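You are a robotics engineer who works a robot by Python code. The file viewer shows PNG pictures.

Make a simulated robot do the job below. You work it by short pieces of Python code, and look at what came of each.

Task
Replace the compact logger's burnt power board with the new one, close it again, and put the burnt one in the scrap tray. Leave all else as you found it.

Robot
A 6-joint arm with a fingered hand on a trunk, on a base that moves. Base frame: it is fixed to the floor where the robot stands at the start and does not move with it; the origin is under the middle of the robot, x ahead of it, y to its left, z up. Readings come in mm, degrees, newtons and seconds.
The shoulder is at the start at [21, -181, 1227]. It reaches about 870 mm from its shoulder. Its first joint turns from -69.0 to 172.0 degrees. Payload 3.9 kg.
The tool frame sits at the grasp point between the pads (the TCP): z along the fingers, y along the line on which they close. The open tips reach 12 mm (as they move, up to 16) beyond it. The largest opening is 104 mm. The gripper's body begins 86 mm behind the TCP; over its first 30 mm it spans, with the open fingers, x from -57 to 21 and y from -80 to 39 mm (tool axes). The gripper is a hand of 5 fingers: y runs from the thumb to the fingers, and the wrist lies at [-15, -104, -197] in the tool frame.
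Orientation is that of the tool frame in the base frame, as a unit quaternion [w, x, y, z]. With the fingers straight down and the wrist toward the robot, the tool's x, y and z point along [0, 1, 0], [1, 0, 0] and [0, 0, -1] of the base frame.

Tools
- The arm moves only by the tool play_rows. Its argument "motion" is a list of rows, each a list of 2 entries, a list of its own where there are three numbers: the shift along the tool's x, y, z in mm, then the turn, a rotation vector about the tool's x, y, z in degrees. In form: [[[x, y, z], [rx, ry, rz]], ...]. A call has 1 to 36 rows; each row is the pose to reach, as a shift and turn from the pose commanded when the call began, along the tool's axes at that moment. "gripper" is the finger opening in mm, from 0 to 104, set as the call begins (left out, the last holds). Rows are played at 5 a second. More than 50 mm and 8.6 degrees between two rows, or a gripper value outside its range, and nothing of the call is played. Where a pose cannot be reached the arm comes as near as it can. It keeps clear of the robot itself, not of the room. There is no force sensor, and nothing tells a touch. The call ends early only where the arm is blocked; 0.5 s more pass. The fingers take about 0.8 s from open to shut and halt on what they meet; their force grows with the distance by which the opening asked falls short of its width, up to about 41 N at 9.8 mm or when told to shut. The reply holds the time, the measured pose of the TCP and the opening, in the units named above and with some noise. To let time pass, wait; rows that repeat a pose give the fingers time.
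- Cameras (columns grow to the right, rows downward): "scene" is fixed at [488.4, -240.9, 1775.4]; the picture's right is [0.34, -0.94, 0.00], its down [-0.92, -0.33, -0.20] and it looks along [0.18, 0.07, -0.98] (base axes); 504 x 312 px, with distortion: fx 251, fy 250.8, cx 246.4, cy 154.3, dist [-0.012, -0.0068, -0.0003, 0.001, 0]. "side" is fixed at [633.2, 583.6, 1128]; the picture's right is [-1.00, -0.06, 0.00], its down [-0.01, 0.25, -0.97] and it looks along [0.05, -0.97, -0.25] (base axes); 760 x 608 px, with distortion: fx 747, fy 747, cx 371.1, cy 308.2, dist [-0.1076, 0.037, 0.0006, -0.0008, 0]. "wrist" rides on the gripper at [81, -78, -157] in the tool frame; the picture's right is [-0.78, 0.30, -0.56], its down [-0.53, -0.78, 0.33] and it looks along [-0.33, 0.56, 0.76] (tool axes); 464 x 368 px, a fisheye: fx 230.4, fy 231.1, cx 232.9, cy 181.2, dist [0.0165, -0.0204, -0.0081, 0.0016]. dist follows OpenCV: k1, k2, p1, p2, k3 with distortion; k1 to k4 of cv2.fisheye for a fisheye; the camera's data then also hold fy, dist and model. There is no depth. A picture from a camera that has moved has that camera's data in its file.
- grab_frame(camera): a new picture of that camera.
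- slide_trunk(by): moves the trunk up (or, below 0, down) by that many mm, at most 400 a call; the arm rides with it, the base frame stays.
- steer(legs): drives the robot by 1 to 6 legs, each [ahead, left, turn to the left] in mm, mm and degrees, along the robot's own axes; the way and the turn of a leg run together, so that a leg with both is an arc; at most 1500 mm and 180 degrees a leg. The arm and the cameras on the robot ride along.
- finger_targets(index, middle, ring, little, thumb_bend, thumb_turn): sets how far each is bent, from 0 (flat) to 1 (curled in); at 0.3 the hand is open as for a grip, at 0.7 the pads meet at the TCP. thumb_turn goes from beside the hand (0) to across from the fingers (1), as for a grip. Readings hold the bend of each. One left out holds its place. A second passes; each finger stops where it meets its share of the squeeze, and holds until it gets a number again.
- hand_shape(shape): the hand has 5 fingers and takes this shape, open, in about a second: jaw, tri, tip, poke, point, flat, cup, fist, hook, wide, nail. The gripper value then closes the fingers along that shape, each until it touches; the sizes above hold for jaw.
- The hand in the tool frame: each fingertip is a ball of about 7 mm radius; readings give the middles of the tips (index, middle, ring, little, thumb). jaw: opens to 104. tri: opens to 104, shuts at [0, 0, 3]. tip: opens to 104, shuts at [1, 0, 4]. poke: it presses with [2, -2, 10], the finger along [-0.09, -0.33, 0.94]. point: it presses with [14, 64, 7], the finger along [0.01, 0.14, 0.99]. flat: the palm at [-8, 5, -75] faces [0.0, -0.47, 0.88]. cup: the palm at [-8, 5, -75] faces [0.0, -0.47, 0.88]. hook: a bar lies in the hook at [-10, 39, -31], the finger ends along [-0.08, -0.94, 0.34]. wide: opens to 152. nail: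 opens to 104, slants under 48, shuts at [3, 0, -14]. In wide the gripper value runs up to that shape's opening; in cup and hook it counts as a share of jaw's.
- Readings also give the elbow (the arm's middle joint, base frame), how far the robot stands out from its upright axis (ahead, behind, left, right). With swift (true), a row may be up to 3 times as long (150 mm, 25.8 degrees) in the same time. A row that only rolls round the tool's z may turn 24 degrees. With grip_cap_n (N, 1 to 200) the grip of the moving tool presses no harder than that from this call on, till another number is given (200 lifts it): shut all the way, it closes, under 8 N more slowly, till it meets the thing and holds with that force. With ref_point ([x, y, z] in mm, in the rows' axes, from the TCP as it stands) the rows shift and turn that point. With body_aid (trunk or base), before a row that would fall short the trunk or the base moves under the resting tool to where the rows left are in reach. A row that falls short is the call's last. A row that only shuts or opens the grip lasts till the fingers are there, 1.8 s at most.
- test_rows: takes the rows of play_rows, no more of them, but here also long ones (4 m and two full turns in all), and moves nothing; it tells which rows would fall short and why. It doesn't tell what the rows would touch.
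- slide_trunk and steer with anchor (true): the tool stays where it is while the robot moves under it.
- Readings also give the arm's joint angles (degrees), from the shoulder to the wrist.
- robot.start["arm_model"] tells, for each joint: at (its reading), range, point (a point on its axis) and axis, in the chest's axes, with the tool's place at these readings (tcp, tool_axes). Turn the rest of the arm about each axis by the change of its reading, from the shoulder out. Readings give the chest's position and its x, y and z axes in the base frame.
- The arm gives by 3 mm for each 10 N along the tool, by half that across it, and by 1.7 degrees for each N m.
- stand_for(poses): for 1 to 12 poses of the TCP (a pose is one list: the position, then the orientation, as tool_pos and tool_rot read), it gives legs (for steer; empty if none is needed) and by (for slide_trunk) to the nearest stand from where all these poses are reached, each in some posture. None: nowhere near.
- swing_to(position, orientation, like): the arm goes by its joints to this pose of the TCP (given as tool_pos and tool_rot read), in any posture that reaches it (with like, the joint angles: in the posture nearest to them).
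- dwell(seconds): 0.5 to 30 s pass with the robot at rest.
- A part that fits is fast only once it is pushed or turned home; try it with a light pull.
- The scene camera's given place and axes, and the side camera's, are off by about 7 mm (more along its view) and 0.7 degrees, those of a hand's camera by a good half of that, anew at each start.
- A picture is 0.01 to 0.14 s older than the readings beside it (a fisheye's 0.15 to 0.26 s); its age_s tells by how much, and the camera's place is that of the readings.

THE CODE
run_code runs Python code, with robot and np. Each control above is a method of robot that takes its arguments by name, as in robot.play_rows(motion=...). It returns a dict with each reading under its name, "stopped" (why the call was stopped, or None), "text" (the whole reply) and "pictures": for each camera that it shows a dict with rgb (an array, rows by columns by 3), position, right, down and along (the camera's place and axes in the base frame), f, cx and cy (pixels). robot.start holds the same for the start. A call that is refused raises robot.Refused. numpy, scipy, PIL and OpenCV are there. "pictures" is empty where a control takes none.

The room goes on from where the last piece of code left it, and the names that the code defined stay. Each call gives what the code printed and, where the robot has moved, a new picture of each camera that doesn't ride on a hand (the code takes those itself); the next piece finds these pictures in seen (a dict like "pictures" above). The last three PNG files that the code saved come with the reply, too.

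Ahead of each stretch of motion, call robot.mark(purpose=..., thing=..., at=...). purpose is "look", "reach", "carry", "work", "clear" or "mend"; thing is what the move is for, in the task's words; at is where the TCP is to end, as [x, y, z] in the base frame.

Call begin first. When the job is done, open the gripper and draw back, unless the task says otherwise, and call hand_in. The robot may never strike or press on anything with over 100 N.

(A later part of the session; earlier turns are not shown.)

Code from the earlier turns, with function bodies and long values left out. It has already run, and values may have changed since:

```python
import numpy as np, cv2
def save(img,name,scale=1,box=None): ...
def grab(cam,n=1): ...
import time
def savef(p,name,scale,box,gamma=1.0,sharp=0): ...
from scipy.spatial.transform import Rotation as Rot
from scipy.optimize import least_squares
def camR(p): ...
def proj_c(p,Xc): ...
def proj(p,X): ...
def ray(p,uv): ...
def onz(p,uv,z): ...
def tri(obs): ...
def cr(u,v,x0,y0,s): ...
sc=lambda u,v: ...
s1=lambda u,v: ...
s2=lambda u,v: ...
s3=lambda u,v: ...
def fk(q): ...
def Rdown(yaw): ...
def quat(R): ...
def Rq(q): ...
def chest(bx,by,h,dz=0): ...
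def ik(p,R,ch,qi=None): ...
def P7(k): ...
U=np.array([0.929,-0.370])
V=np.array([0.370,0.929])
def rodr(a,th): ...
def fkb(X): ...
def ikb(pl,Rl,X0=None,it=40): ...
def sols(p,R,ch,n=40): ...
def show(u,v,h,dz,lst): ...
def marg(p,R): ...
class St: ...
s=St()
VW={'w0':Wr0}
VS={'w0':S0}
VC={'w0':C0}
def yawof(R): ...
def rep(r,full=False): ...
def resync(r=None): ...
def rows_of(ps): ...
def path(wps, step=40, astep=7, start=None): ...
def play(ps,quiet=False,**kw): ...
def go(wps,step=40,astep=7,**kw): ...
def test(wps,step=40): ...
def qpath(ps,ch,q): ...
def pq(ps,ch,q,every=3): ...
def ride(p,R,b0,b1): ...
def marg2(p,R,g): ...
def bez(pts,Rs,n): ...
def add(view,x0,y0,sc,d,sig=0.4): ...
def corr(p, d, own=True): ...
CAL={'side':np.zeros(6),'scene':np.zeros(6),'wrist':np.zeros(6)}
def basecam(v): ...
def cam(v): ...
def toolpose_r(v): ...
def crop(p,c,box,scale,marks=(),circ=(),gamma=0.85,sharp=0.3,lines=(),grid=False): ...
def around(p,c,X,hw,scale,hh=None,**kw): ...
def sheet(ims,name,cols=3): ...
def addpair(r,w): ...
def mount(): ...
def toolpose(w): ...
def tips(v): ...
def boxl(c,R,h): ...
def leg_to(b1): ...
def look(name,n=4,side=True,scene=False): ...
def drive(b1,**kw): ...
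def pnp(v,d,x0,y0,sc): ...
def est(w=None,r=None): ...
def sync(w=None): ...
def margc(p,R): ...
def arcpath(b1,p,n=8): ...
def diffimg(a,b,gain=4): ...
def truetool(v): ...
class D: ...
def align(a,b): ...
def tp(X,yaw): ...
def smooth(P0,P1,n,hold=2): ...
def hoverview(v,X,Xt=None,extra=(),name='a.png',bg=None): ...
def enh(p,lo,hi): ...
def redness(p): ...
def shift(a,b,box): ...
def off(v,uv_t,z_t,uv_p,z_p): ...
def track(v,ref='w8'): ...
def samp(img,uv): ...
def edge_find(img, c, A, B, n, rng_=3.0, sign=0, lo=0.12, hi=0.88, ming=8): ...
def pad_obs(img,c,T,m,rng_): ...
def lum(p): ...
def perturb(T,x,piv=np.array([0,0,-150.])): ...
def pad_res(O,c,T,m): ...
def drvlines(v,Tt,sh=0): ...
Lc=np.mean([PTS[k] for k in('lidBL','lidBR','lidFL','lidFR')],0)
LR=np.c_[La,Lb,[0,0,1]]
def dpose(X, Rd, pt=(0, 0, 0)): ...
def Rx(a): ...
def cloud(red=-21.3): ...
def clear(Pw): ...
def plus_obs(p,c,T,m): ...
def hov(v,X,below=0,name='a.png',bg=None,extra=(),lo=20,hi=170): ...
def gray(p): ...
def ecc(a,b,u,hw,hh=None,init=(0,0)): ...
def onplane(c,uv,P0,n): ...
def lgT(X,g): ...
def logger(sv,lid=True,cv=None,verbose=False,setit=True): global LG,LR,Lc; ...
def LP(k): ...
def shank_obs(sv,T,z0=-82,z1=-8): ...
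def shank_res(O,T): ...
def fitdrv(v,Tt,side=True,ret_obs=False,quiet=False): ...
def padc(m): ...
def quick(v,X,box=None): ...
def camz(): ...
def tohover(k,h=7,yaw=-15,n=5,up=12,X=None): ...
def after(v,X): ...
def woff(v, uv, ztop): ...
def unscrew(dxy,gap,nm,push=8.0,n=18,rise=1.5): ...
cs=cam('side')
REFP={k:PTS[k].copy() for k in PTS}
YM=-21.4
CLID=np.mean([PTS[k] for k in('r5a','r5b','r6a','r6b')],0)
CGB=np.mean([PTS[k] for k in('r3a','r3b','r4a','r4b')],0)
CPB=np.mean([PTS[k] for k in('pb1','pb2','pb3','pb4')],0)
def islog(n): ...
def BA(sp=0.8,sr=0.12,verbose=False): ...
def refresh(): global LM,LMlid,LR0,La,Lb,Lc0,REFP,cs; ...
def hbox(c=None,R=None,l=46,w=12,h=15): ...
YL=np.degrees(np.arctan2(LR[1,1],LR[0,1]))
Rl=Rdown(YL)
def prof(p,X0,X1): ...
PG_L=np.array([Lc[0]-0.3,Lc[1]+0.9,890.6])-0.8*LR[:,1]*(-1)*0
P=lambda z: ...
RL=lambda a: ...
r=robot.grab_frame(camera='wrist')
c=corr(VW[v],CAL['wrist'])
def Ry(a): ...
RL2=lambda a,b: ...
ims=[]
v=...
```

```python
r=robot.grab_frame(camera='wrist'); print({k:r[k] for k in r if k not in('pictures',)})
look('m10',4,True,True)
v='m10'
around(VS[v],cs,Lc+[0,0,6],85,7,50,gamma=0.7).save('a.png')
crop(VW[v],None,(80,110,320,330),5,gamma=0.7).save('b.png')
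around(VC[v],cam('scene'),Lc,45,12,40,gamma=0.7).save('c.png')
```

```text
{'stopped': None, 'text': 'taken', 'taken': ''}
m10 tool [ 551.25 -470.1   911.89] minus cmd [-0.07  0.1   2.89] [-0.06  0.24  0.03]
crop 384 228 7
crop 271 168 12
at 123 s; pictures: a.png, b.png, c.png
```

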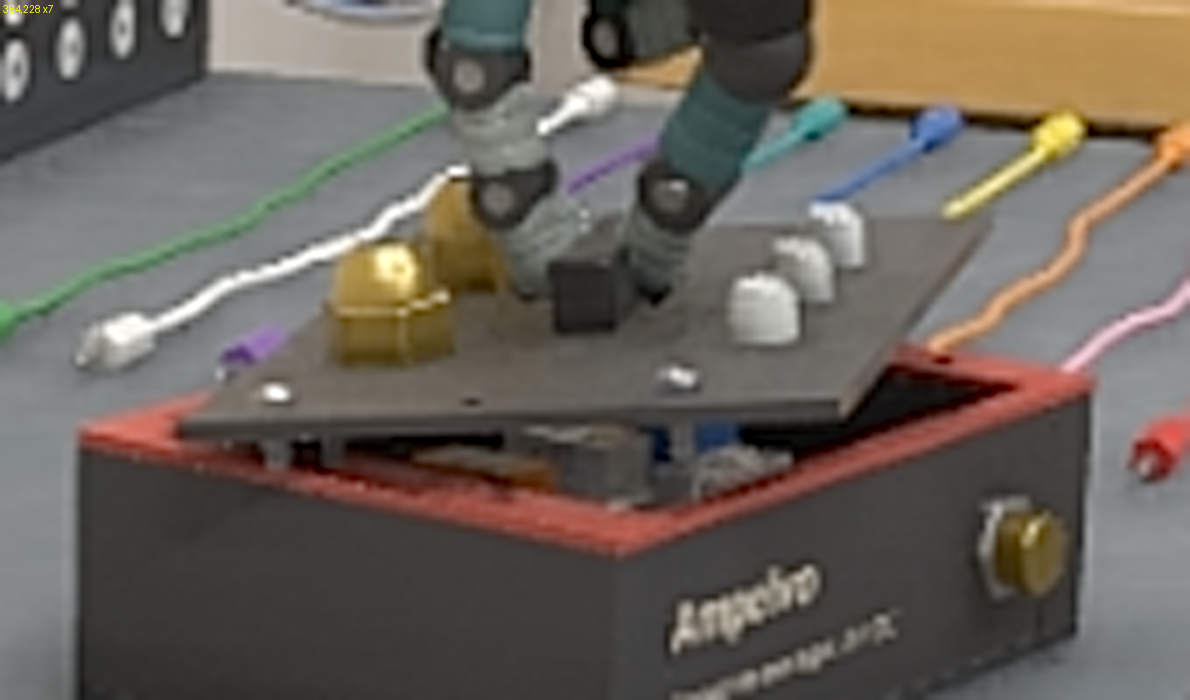

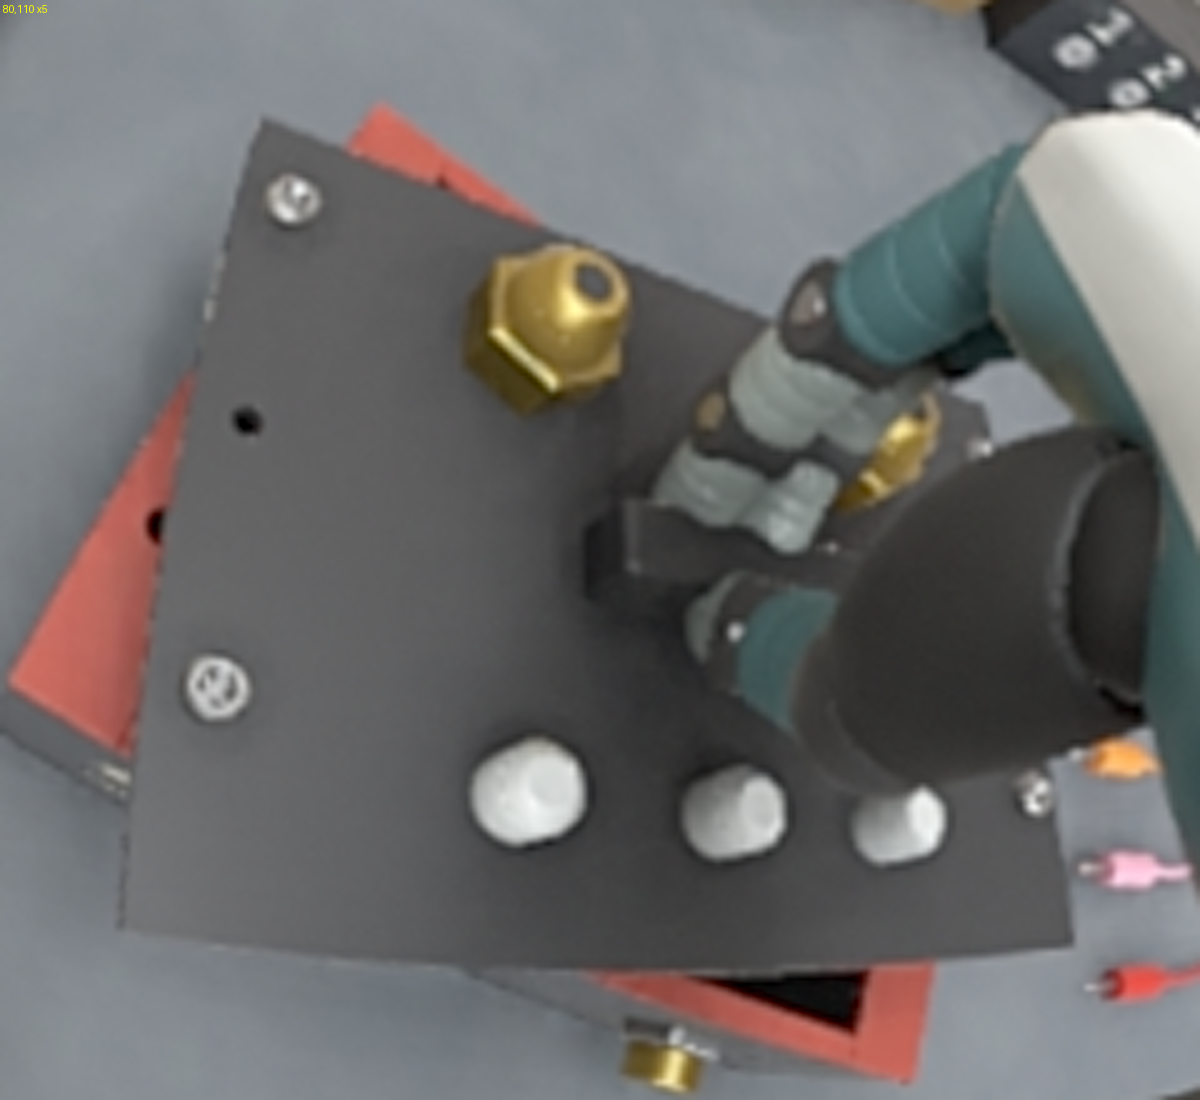

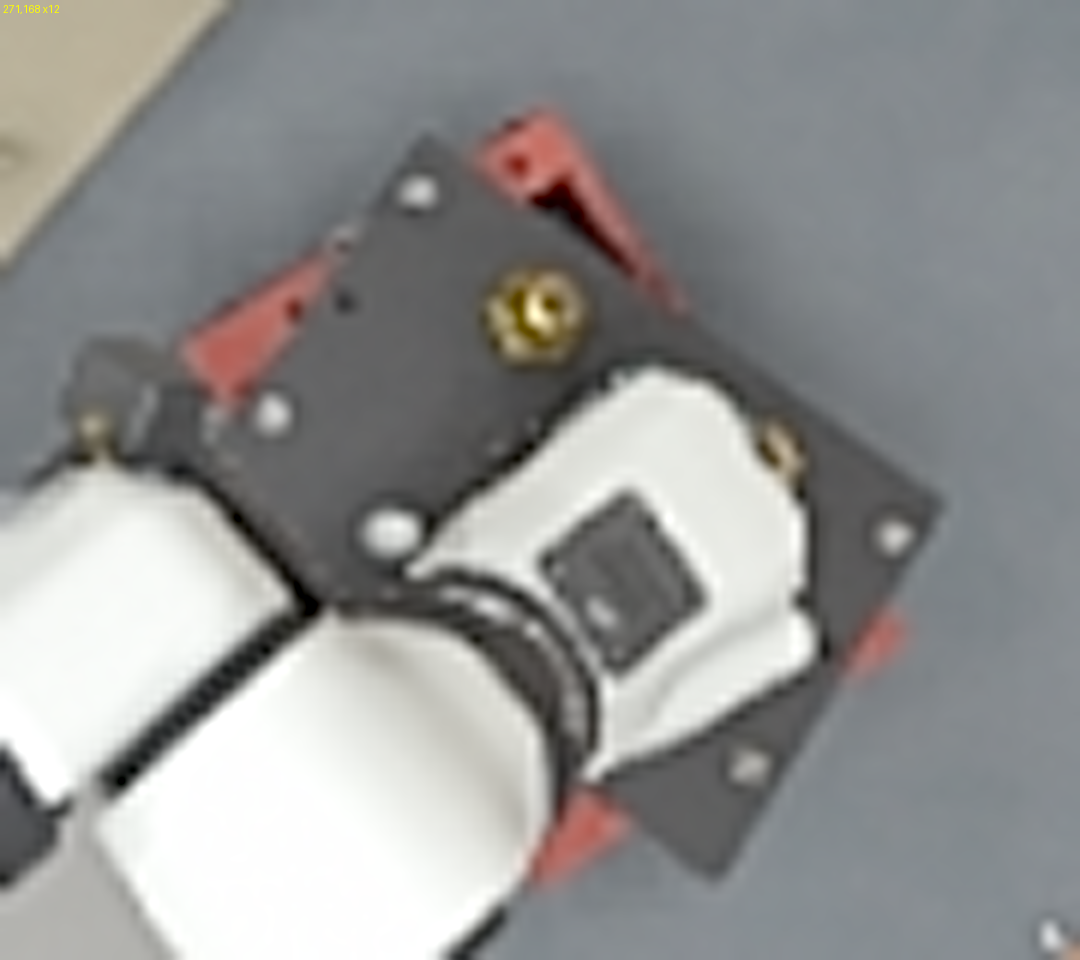

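```python
LIDP={'BL':[90.2,65,0],'FL':[90.2,-65,0],'FR':[-90.2,-65,0],'BR':[-90.2,65,0],'sBL':[81.5,48,3.0],'sFL':[81.5,-32,3.0],'sFR':[-80.5,-32,3.0],'sBR':[-80.5,48,3.0],
 'pL':[81.5,7.7,0],'pR':[-80.5,7.7,0],'g1':[36.2,36,23.4],'g2':[-35.6,36,23.4],'l1':[36.1,-40.6,12.6],'l2':[0.3,-40.6,12.6],'l3':[-35.6,-40.6,12.6]}
def fitrigid(obs,model,X0,R0,show=True):
    # obs: list of (cam,key,uv,sig)
    def res(x):
        R=Rot.from_rotvec(x[3:]).as_matrix()@R0; p=X0+x[:3]
        return np.concatenate([(proj(c,p+R@np.array(model[k],float))[0]-uv)/sg for c,k,uv,sg in obs])
    r=least_squares(res,np.zeros(6),loss='soft_l1')
    R=Rot.from_rotvec(r.x[3:]).as_matrix()@R0; p=X0+r.x[:3]
    if show: print('pos',p.round(1),'rot',np.degrees(Rot.from_matrix(R@R0.T).as_rotvec()).round(2),'res',(r.fun.reshape(-1,2)*np.array([o[3] for o in obs])[:,None]).round(1).tolist())
    return p,R
def ob(c,x0,y0,sc,d,sg=0.4): return [(c,k,np.array(cr(u,v,x0,y0,sc),float),sg) for k,(u,v) in d.items()]
cw=corr(VW['m10'],CAL['wrist'])
Ow=ob(cw,80,110,5,{'BL':(265,119),'FL':(122,929),'FR':(1073,944),'sBL':(296,197),'sFL':(218,688),'sFR':(1037,795),'pL':(247,421),'g1':(594,282),'l1':(553,782),'l2':(762,802),'l3':(926,813)})
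Os=ob(cs,384,228,7,{'BL':(180,420),'FL':(838,402),'FR':(997,213),'sBL':(275,390),'sFL':(678,375),'pL':(473,402),'g1':(385,243),'l1':(762,276),'l2':(800,238),'l3':(835,204)})
Oc=ob(cam('scene'),271,168,12,{'BL':(430,130),'BR':(945,497),'FR':(712,885),'sBL':(418,190),'sFL':(272,412),'sBR':(893,535),'sFR':(748,765),'pL':(346,300)},0.3)
for O in (Ow,Os,Ow+Os+Oc):
    pl,Rlid=fitrigid(O,LIDP,Lc+[0,0,14],LR)
print('axes',Rlid.round(3))
T=tips('m10'); print('tips in lid',((T[[0,1,4]]-pl)@Rlid).round(1))
for k in ['BL','FL','FR','BR','sBL','sFL','sFR','sBR','g1','g2','l1','l3']: 
    q=np.array(LIDP[k],float); q[2]=0; print(k,((pl+Rlid@q-Lc)@LR).round(1))
```

```text
pos [ 549.8 -472.8  897.7] rot [ 1.54  3.36 18.3 ] res [[-0.4, -0.6], [0.3, -0.5], [0.4, -0.0], [0.1, 0.2], [-0.6, -1.4], [-0.2, -1.1], [0.0, 0.2], [0.0, 0.1], [0.4, 0.3], [0.0, 0.5], [-0.2, 0.4]]
pos [ 549.  -482.9  896.2] rot [ 2.38  6.5  20.2 ] res [[-0.1, -0.0], [0.1, -0.6], [-0.0, -0.5], [-0.1, 0.3], [-0.5, 0.4], [0.2, -0.3], [0.1, -0.4], [0.3, 0.2], [0.0, 0.4], [-0.1, 0.3]]
pos [ 549.7 -472.3  897.9] rot [ 2.74  4.49 18.61] res [[-1.8, 0.2], [0.8, 0.6], [1.3, -0.4], [-1.0, 0.8], [-0.4, -1.2], [-0.1, -1.5], [-0.5, 0.5], [-0.8, 0.0], [1.5, 0.0], [1.0, 0.1], [0.6, -0.2], [-2.1, -2.5], [-1.6, 0.1], [2.1, 2.5], [-1.9, -1.7], [-2.0, 0.3], [-1.5, -1.3], [-0.1, -1.6], [0.1, 0.9], [0.5, 1.6], [1.1, 2.0], [0.7, -0.4], [-0.0, 2.0], [-1.5, 0.7], [1.2, -0.2], [-0.0, -0.8], [-0.3, 0.9], [-1.0, 0.8], [0.3, -0.3]]
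axes [[ 0.33  0.94  0.09]
 [ 0.94 -0.33 -0.03]
 [ 0.01 -0.09  1.  ]]
tips in lid [[ 9.6 10.1 10.6]
 [-6.4  8.6 13.2]
 [ 0.1 -8.5  9.6]]
BL [104.1  31.8   9.2]
FL [ 62.7 -90.9  21.1]
FR [-108.2  -33.3   20.2]
BR [-66.9  89.3   8.4]
sBL [90.4 18.5 10.7]
sFL [ 65. -57.  18.]
sFR [-88.5  -5.3  17.3]
sBR [-63.1  70.2  10. ]
g1 [43.7 21.6 11.6]
g2 [-24.4  44.5  11.3]
l1 [ 19.2 -50.6  18.6]
l3 [-48.7 -27.7  18.3]
at 123 s; pictures: none, as the robot has not moved
```

```python
robot.mark(purpose='carry',thing='lid',at=[PG_L[0],PG_L[1],915])
play([(P(910.5),RL2(-8,-3)),(P(912),RL2(-8,-3))]+[(P(912),RL2(-8,-3))]*3,grip_cap_n=13)
print(s.last['fingertips'],s.last['bend'])
time.sleep(0.4) if 'time' in globals() else None
look('m11',3,True,False)
v='m11'
around(VS[v],cs,Lc+[0,0,6],85,7,50,gamma=0.7).save('a.png')
crop(VW[v],None,(80,110,320,330),5,gamma=0.7).save('b.png')
```

```text
t 124.3 stop None pos [ 552.8 -471.1  913.9] err [ 1.48 -0.9   1.9 ] rerr [-0.15  0.34  0.08] yaw -37.3 w 4.7 q [-9.0, 63.1, 0.0, 71.9, 55.2, -29.0, 11.0]
[[8.5, 11.2, 3.8], [-10.2, 9.6, 3.8], [-25.3, -4.3, -66.5], [-36.7, -6.3, -70.2], [-0.2, -8.0, 2.9]] [0.67, 0.69, 1.0, 1.0, 0.69, 1.0]
m11 tool [ 551.72 -470.18  913.17] minus cmd [0.4  0.02 1.17] [-0.02  0.34  0.13]
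crop 384 228 7
at 124 s; pictures: scene, side, a.png, b.png
```

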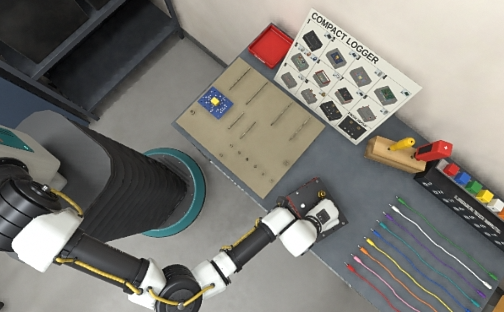

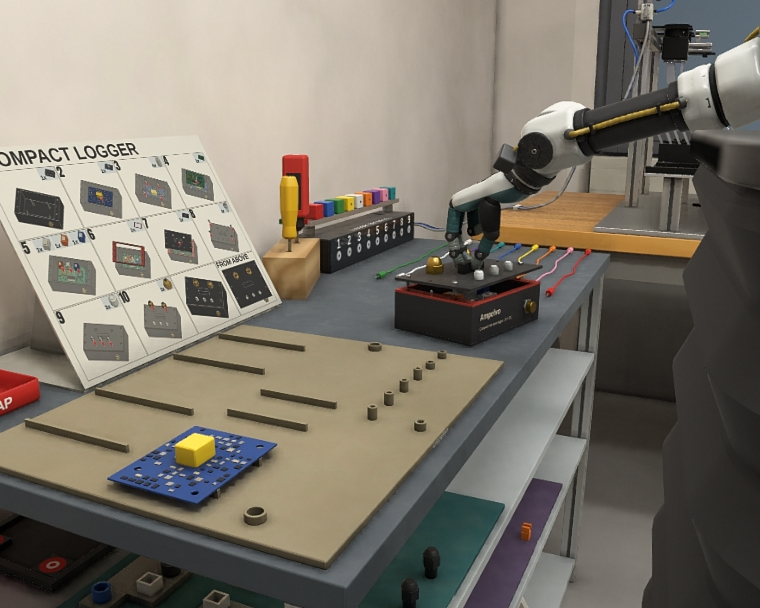

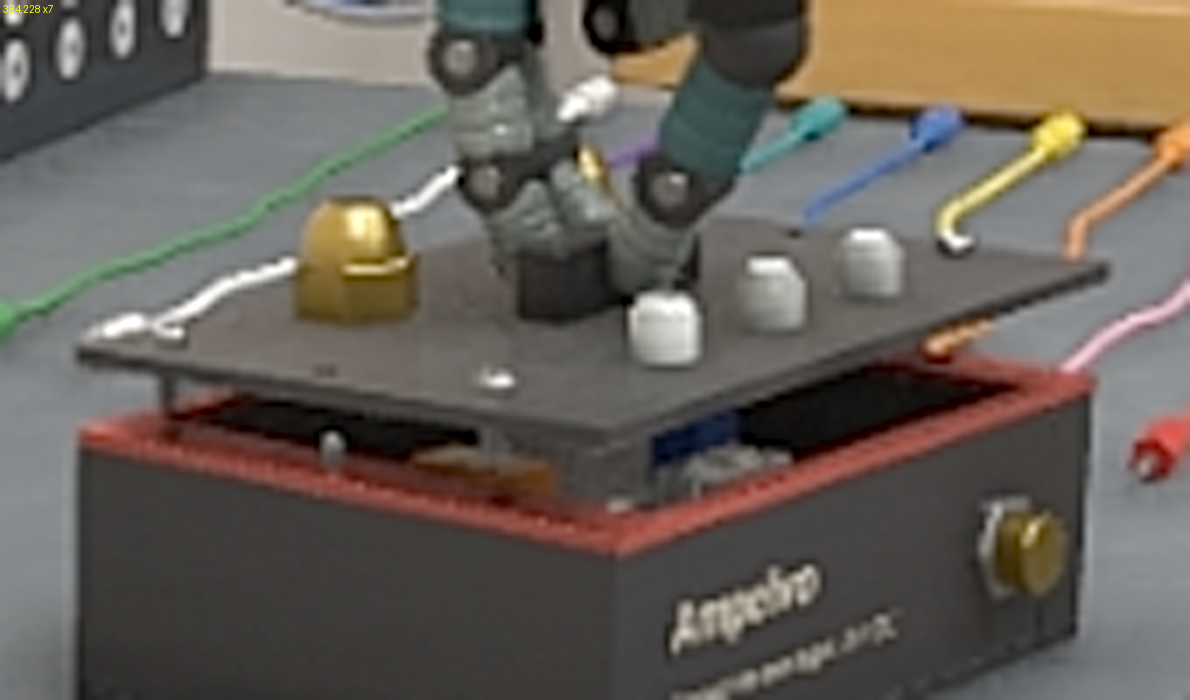

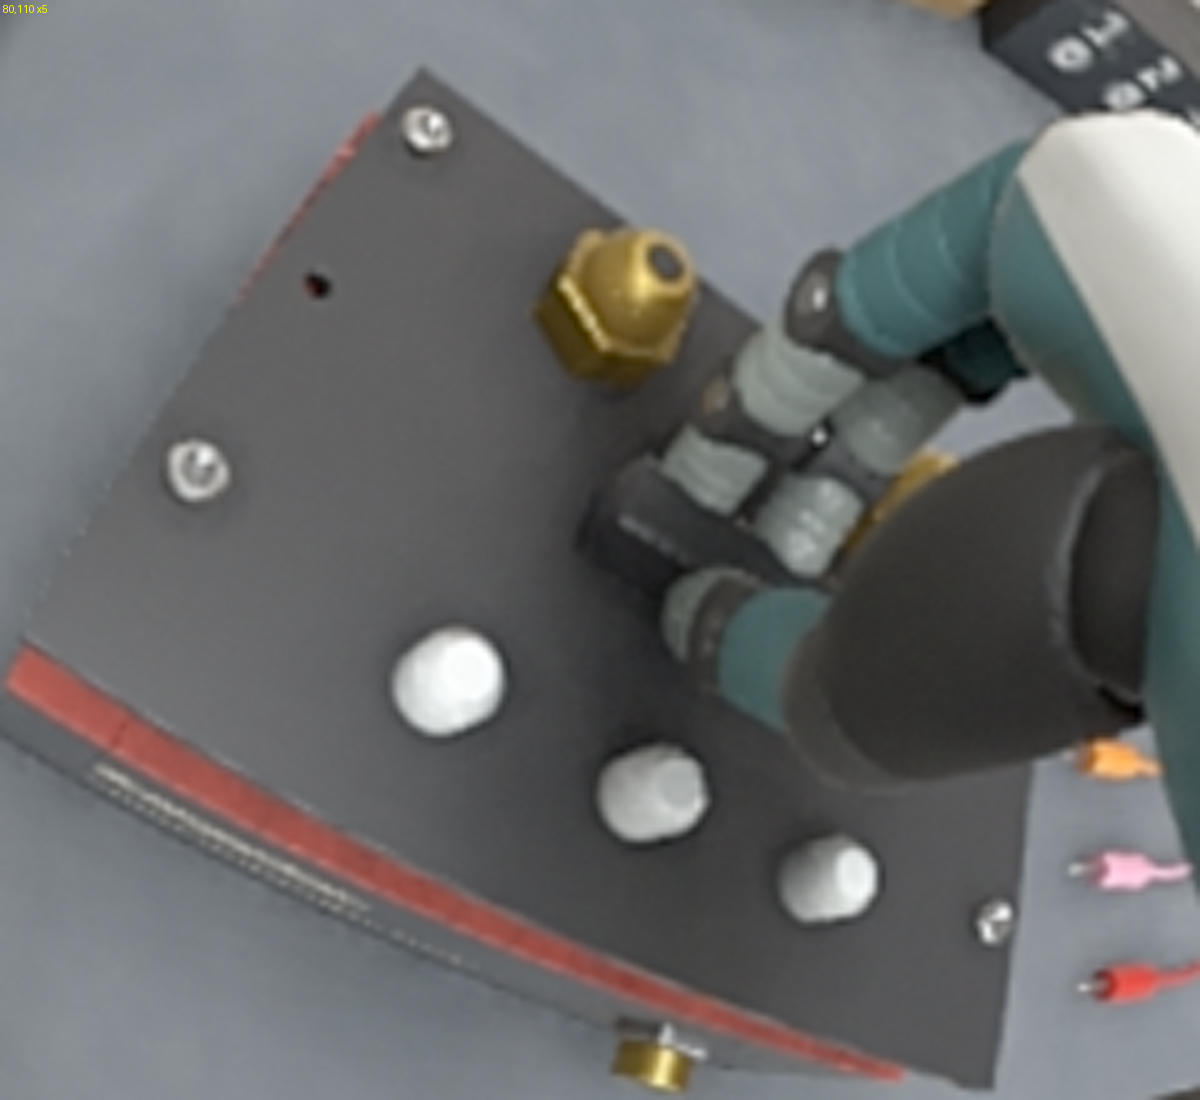

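```python
cw=corr(VW['m11'],CAL['wrist'])
Ow=ob(cw,80,110,5,{'BL':(423,66),'FL':(22,637),'FR':(993,1089),'sBL':(428,128),'sFL':(198,469),'sFR':(996,920),'pL':(317,286),'g1':(666,261),'l1':(470,674),'l2':(680,783),'l3':(854,869)})
Os=ob(cs,384,228,7,{'BL':(78,345),'FL':(600,428),'FR':(1110,263),'sFL':(496,376),'pL':(326,371),'pR':(797,232),'g1':(353,199),'l1':(665,296),'l2':(768,259),'l3':(870,232)})
for O in (Ow,Os,Ow+Os):
    pl,Rlid=fitrigid(O,LIDP,Lc+[0,0,14],LR)
    print('tilt in box axes',np.degrees(Rot.from_matrix(LR.T@Rlid).as_rotvec()).round(1))
T=tips('m11'); print('tips in lid',((T[[0,1,4]]-pl)@Rlid).round(1))
for k in ['BL','FL','FR','BR']: 
    q=np.array(LIDP[k],float); q[2]=0; print(k,((pl+Rlid@q-Lc)@LR).round(1))
print(CLID,YM,[ (k,REFP[k].round(1)) for k in REFP if k[0]=='r' and k[1].isdigit()])
```

```text
pos [ 550.3 -472.5  898.5] rot [-0.01  2.19 -1.38] res [[-0.0, -0.6], [0.0, -0.4], [0.0, -0.2], [-0.1, 0.5], [-0.2, -0.0], [0.1, -1.2], [-0.1, 0.1], [0.1, 0.3], [0.2, -0.2], [-0.3, 0.6], [0.1, 0.8]]
tilt in box axes [-1.7  1.3  1.4]
pos [ 550.8 -476.8  899.1] rot [ 0.11  2.47 -2.46] res [[-0.1, -0.2], [0.3, -0.2], [0.1, -0.3], [-1.1, 0.6], [0.0, -0.1], [-0.1, 0.0], [0.4, 0.2], [-0.1, -0.3], [0.2, 0.5], [-0.2, 0.1]]
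tilt in box axes [-2.   1.4  2.5]
pos [ 550.4 -472.1  899.2] rot [ 0.39  2.43 -1.5 ] res [[0.0, -1.1], [-0.4, -1.4], [0.4, -0.0], [0.0, -0.1], [-0.2, -1.0], [0.3, -1.1], [-0.1, -0.7], [0.3, -0.3], [0.5, -0.9], [0.0, 0.3], [0.5, 0.6], [0.3, 0.6], [2.3, 0.2], [0.4, 0.2], [0.4, 1.1], [1.1, 0.5], [-0.4, 0.7], [0.8, 0.8], [1.1, 0.1], [1.0, 1.0], [0.4, 0.6]]
tilt in box axes [-2.2  1.2  1.5]
tips in lid [[10.7 10.7 11.9]
 [-8.   9.6 12.3]
 [ 1.5 -8.1  9.8]]
BL [86.9 66.9 11.7]
FL [ 90.4 -62.9  16.5]
FR [-89.9 -67.6  20.3]
BR [-93.4  62.3  15.5]
[ 846.78 -290.94  835.2 ] -21.4 [('r1a', array([885.4, -14. , 835. ])), ('r1b', array([1006.9,  -61.9,  835. ])), ('r2a', array([ 851.1, -100.5,  835. ])), ('r2b', array([ 971.3, -148.5,  835. ])), ('r3a', array([731.9, -71.9, 835. ])), ('r3b', array([ 814.8, -103.4,  835. ])), ('r4a', array([ 709.8, -127.8,  835. ])), ('r4b', array([ 792.8, -160. ,  835. ])), ('r5a', array([ 802.7, -222.8,  835. ])), ('r5b', array([ 923.2, -270.9,  835. ])), ('r6a', array([ 769. , -309.8,  835. ])), ('r6b', array([ 889. , -360.1,  835. ]))]
at 124 s; pictures: none, as the robot has not moved
```

```python
uv=lambda X:np.array([np.dot(X[:2],U[:2]),np.dot(X[:2],V[:2]),X[2]]).round(1)
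for k in ['ring1','ring2','matFL','matFR','matBL','matBR','postBL','postBR','so1','so4','so5','so7']: print(k,uv(REFP[k]))
print('CLID',uv(CLID),'CGB',uv(CGB),'CPB',uv(CPB),'Lc',uv(Lc))
def Rz(a): return Rot.from_euler('z',a,degrees=True).as_matrix()
V3=np.array([V[0],V[1],0.]); U3=np.array([U[0],U[1],0.])
# lid pose relative to commanded tool pose
LT=(s.R.T@(pl-s.p), s.R.T@Rlid); print(LT[0])
RM=Rz(YM-YL)@LR
def tool_for(pX,RX,T):
    R=RX@T[1].T; return pX-R@T[0],R
PL_M=CLID-23*V3+[0,0,3.0]
pe,Re=tool_for(PL_M+[0,0,17],RM,LT); print(pe,yawof(Re),np.degrees(Rot.from_matrix(Rdown(yawof(Re)).T@Re).as_rotvec()))
p0=s.p.copy()
ps=bez([p0,p0+[0,0,50],p0+[40,25,45],pe+[-30,-18,90],pe+[0,0,50],pe],[s.R,Re],17)
ps+= [ps[-1]]*2
print([ (p.round(0).tolist()) for p,R in ps])
print(robot.test_rows(motion=rows_of(ps))['text'][:400])
```

```text
ring1 [662.  359.1 834.6]
ring2 [751.5 -49.2 834.9]
matFL [587.9 384.9 827.3]
matFR [591.1 -74.8 827.4]
matBL [967.8 384.5 827.4]
matBR [970.1 -73.1 827.4]
postBL [985.6 211.8 825.6]
postBR [ 987.6 -208.9  825.1]
so1 [662.6 150.4 840.6]
so4 [662.9  27.9 840.6]
so5 [662.9 -13.  836. ]
so7 [610.2 154.5 836. ]
CLID [894.3  43.  835.2] CGB [751.7 174.9 835.2] CPB [751.2 316.  837.5] Lc [ 686.8 -233.6  883.2]
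[-1.36 -1.33 12.82]
[ 837.97 -310.32  868.  ] -19.665343355480896 [-10.17  -1.86   0.17]
[[552.0, -470.0, 920.0], [554.0, -468.0, 928.0], [560.0, -465.0, 936.0], [572.0, -458.0, 943.0], [589.0, -448.0, 948.0], [614.0, -435.0, 951.0], [645.0, -417.0, 951.0], [680.0, -398.0, 950.0], [716.0, -378.0, 946.0], [750.0, -359.0, 939.0], [780.0, -343.0, 931.0], [803.0, -330.0, 921.0], [820.0, -320.0, 910.0], [830.0, -315.0, 898.0], [836.0, -312.0, 887.0], [838.0, -311.0, 876.0], [838.0, -310.0, 868.0], [838.0, -310.0, 868.0], [838.0, -310.0, 868.0]]
every row is in reach
fingertips at the last pose, as now bent (base frame): [[852.0, -305.0, 867.0], [844.0, -323.0, 867.0], [816.0, -326.0, 934.0], [810.0, -335.0, 938.0], [830.0, -307.0, 865.0]]
at 124 s; pictures: scene, side
```

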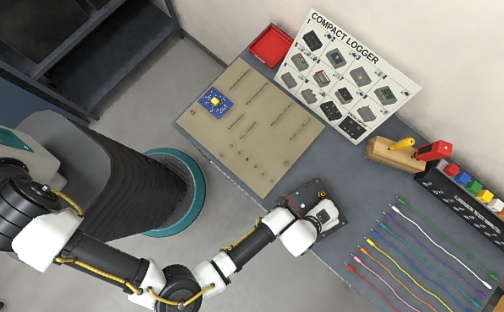

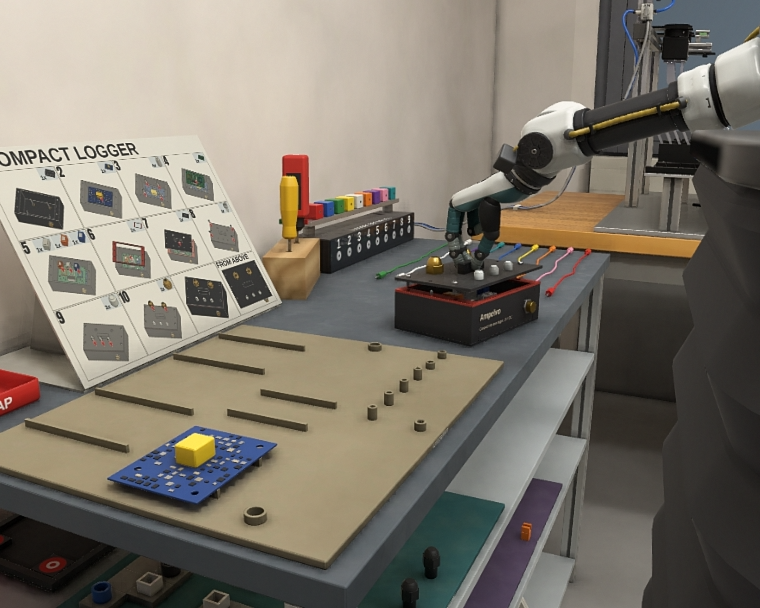

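```python
robot.mark(purpose='carry',thing='lid',at=(pe-[0,0,17]).round(1).tolist())
play(ps)
print(s.last['fingertips'],s.last['bend'])
look('n1',4,True,True)
v='n1'
around(VS[v],cs,PL_M+[0,0,20],100,6,55,gamma=0.7).save('a.png')
crop(VW[v],None,(60,90,340,340),4,gamma=0.7).save('b.png')
around(VS[v],cs,Lc+[0,0,-10],85,7,50,gamma=0.6).save('c.png')
```

```text
t 129.2 stop None pos [ 839.6 -310.1  868.7] err [1.63 0.22 0.7 ] rerr [-0.15  0.16  0.19] yaw -19.4 w 2.6 q [35.6, 22.8, 0.0, 48.1, 29.4, -39.8, -18.2]
[[10.4, 10.1, 4.3], [-9.1, 10.5, 3.8], [-25.3, -4.3, -66.5], [-36.7, -6.3, -70.2], [-0.8, -10.2, 2.9]] [0.67, 0.68, 1.0, 1.0, 0.69, 1.0]
n1 tool [ 838.9  -310.37  867.31] minus cmd [ 0.92 -0.06 -0.69] [-0.17  0.17  0.17]
crop 149 272 6
crop 384 239 7
at 129 s; pictures: scene, side, a.png, b.png, c.png
```

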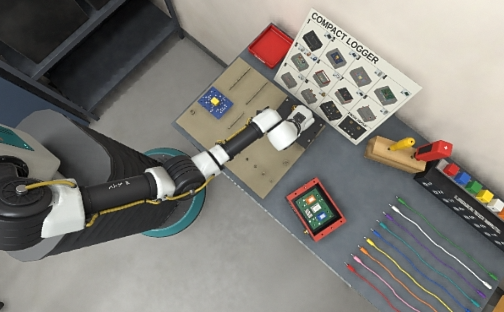

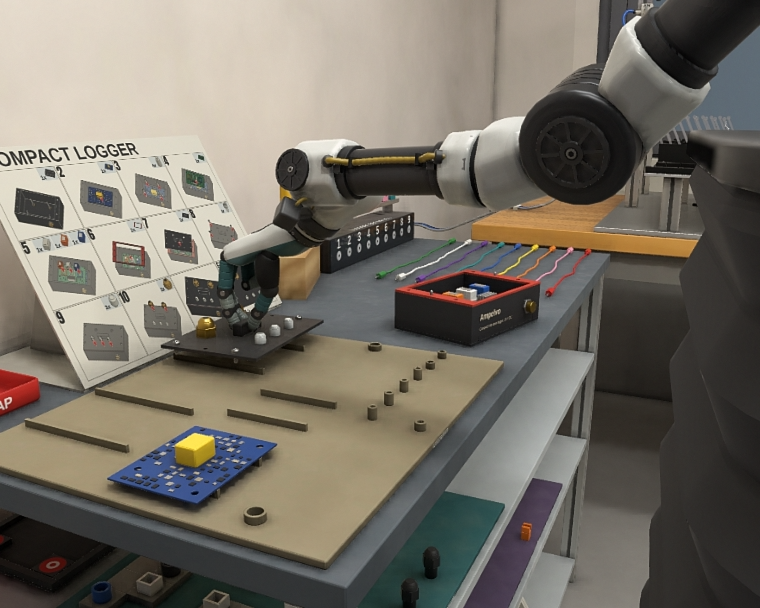

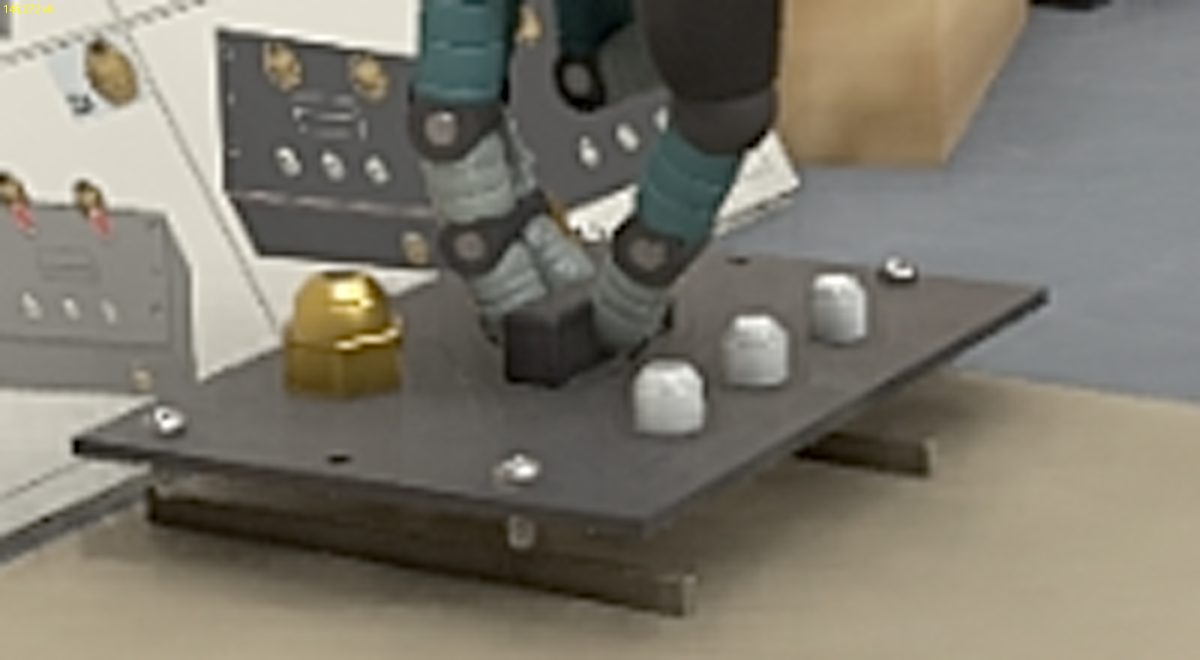

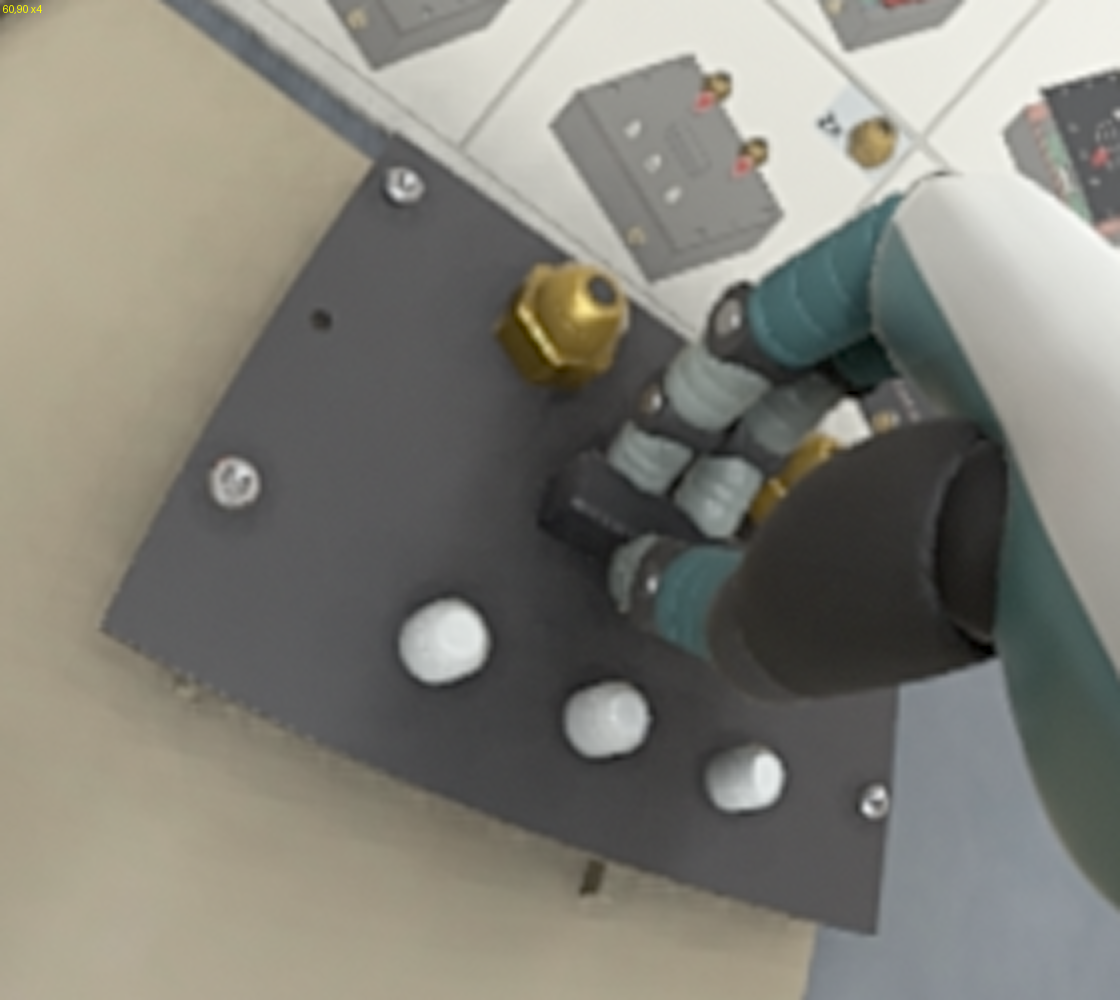

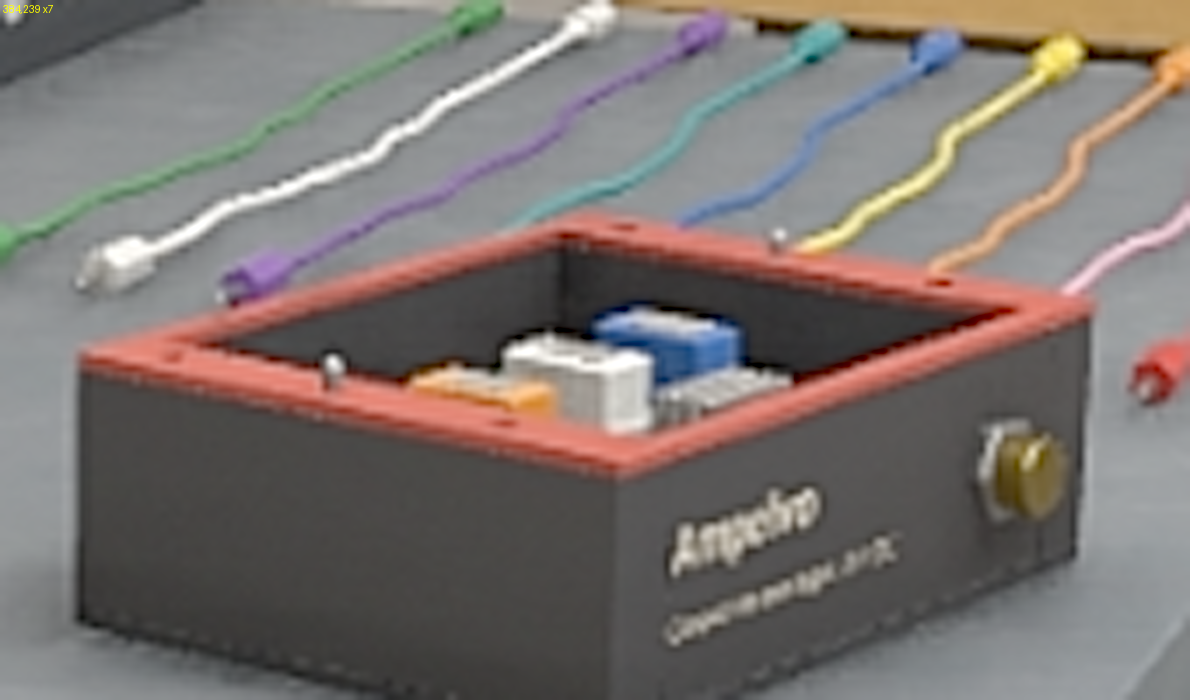

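```python
p1=s.p-[0,0,16]
robot.mark(purpose='carry',thing='lid',at=p1.round(1).tolist())
R1=s.R.copy(); p0=s.p.copy()
play([(p0-[0,0,d],R1) for d in (6,11,14,16,16)])
look('n2',3,True)
robot.mark(purpose='clear',thing='lid',at=(p1+[0,0,35]).round(1).tolist())
play([(p1,R1),(p1+[0,0,2],R1),(p1+[0,0,12],R1),(p1+[0,0,35],R1)],gripper=26)
look('n3',4,True,True)
ims=[around(VS[v],cs,PL_M+[0,0,10],100,6,45,gamma=0.7) for v in ('n2','n3')]; sheet(ims,'a.png',1)
around(VC['n3'],cam('scene'),Lc+[0,0,-15],36,16,36,gamma=0.7).save('b.png')
```

```text
t 130.5 stop None pos [ 838.4 -311.3  855.6] err [ 0.43 -0.98  3.6 ] rerr [-0.24  0.1   0.19] yaw -19.4 w 2.7 q [36.6, 22.4, 0.0, 44.3, 30.7, -37.3, -20.6]
n2 tool [ 837.89 -310.96  855.28] minus cmd [-0.08 -0.65  3.28] [-0.37  0.14  0.27]
t 132.5 stop None pos [ 837.3 -308.7  888.3] err [-0.67  1.62  1.3 ] rerr [-0.21  0.26  0.18] yaw -19.4 w 28.1 q [33.8, 23.7, 0.0, 54.1, 28.2, -43.7, -15.0]
n3 tool [ 836.58 -308.64  887.23] minus cmd [-1.4   1.68  0.23] [-0.21  0.26  0.06]
crop 149 289 6
crop 149 289 6
crop 279 172 16
at 132 s; pictures: scene, side, a.png, b.png
```

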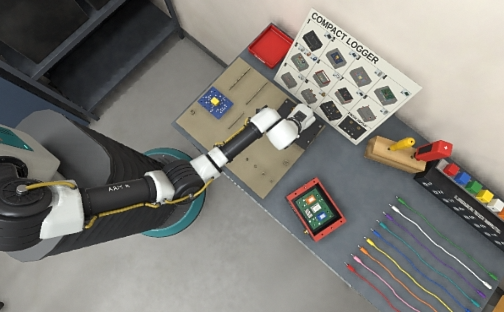

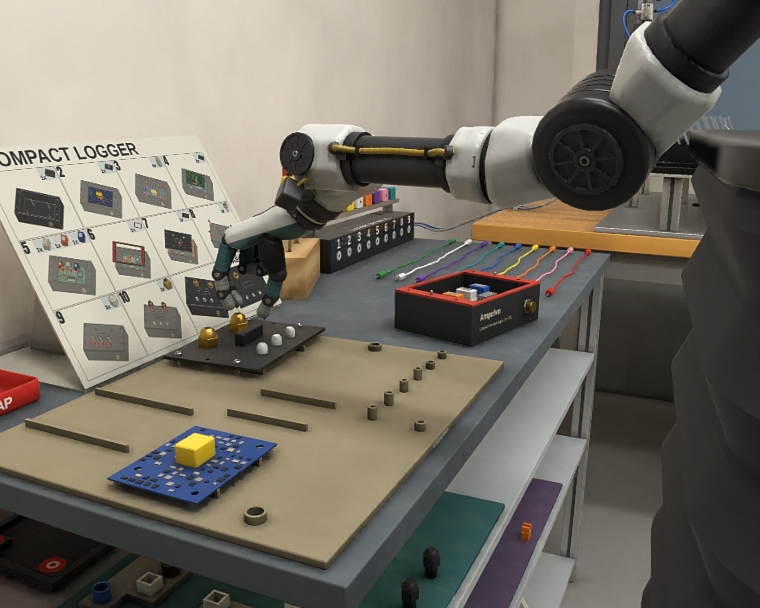

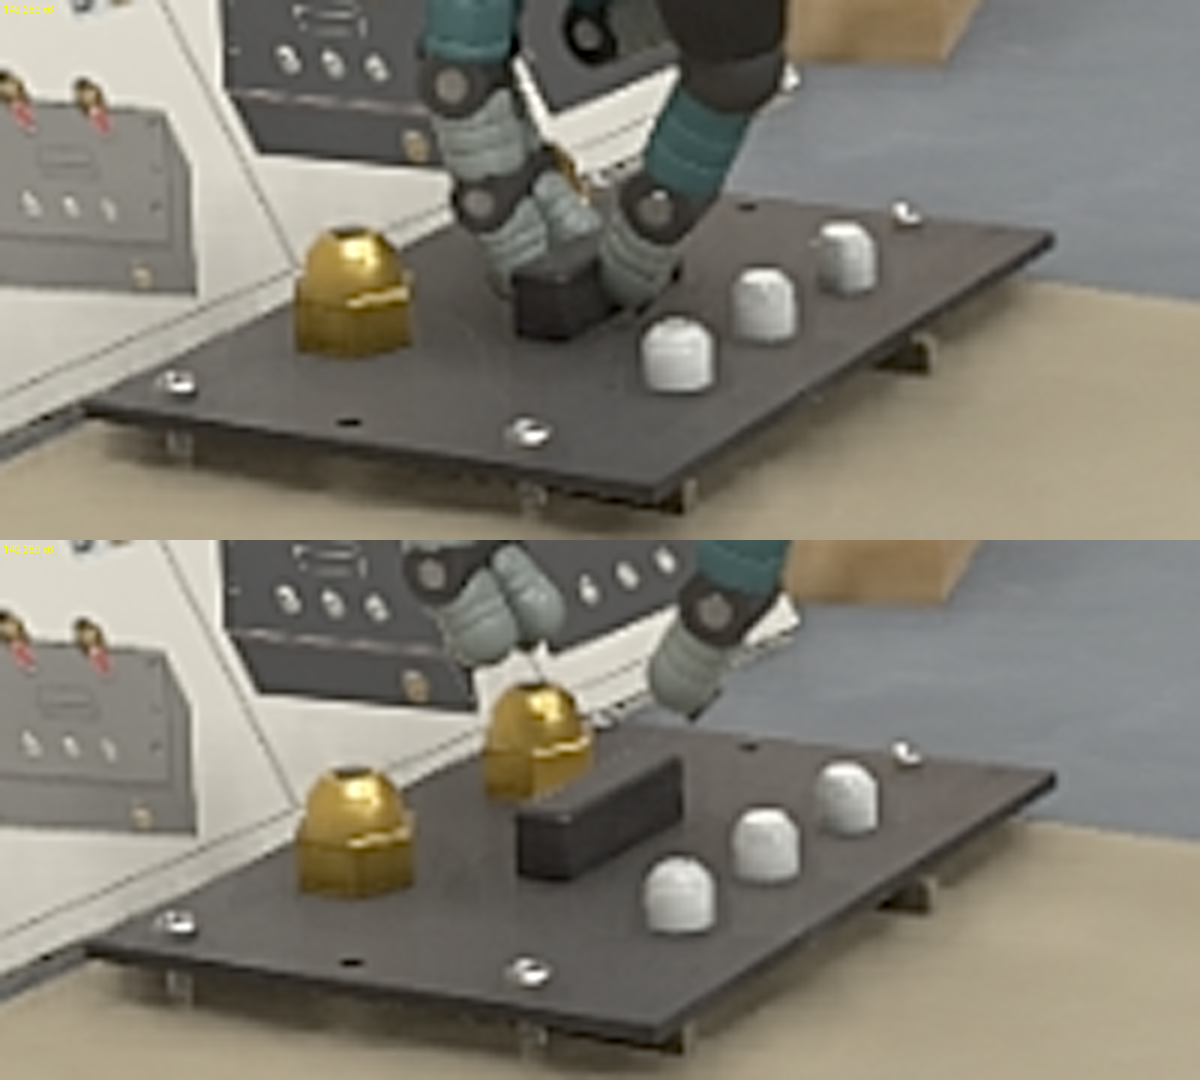

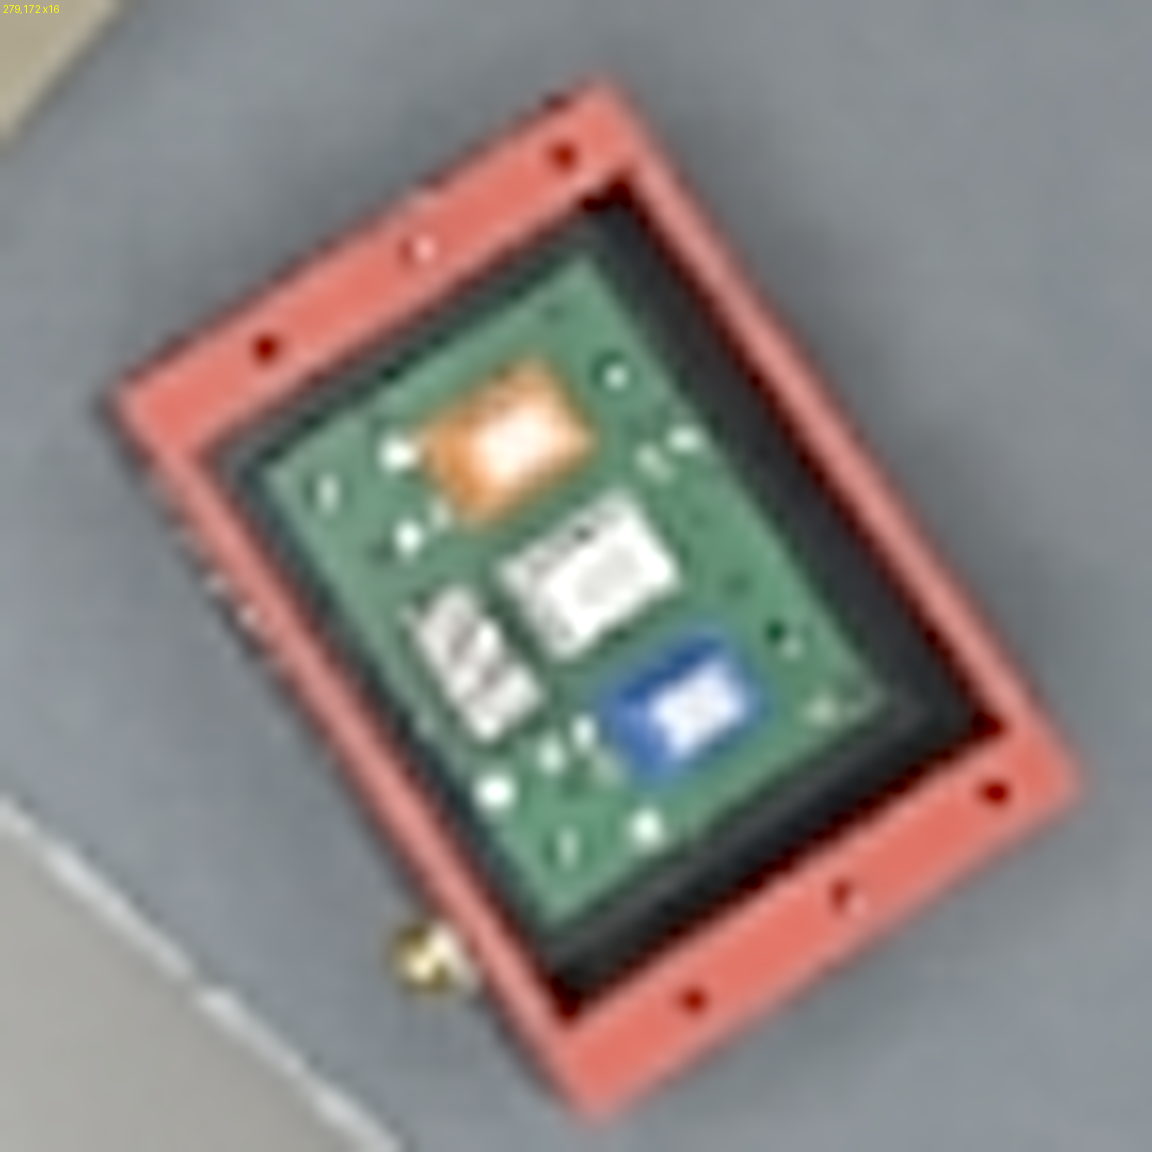

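```python
S1=grab('side',10); C1=grab('scene',12)
logger(S1,lid=False,cv=None,verbose=True,setit=False)
crop(S1,cs,(435,272,515,312),15,gamma=0.7).save('a.png')
crop(C1,cam('scene'),(292,185,340,233),24,gamma=1.2,sharp=0.6).save('b.png')
c=corr(VW['n3'],CAL['wrist']); savef(VW['n3'],'c.png',2.6,(0,0,464,368),sharp=0.5)
```

```text
[529. 306.] [0.72 0.2 ] 0.977
[490. 316.] [0.3  0.12] 0.977
[495. 324.] [0.43 0.14] 0.976
[394. 326.] [ 0.53 -0.23] 0.997
[471. 344.] [-0.62  0.26] 0.994
[537. 315.] [1.13 0.12] 0.997
logger moved [-1.1   0.22 -0.58] sd [0.12 0.3  0.11] n 6 rms 0.19566160300481805
at 132 s; pictures: a.png, b.png, c.png
```

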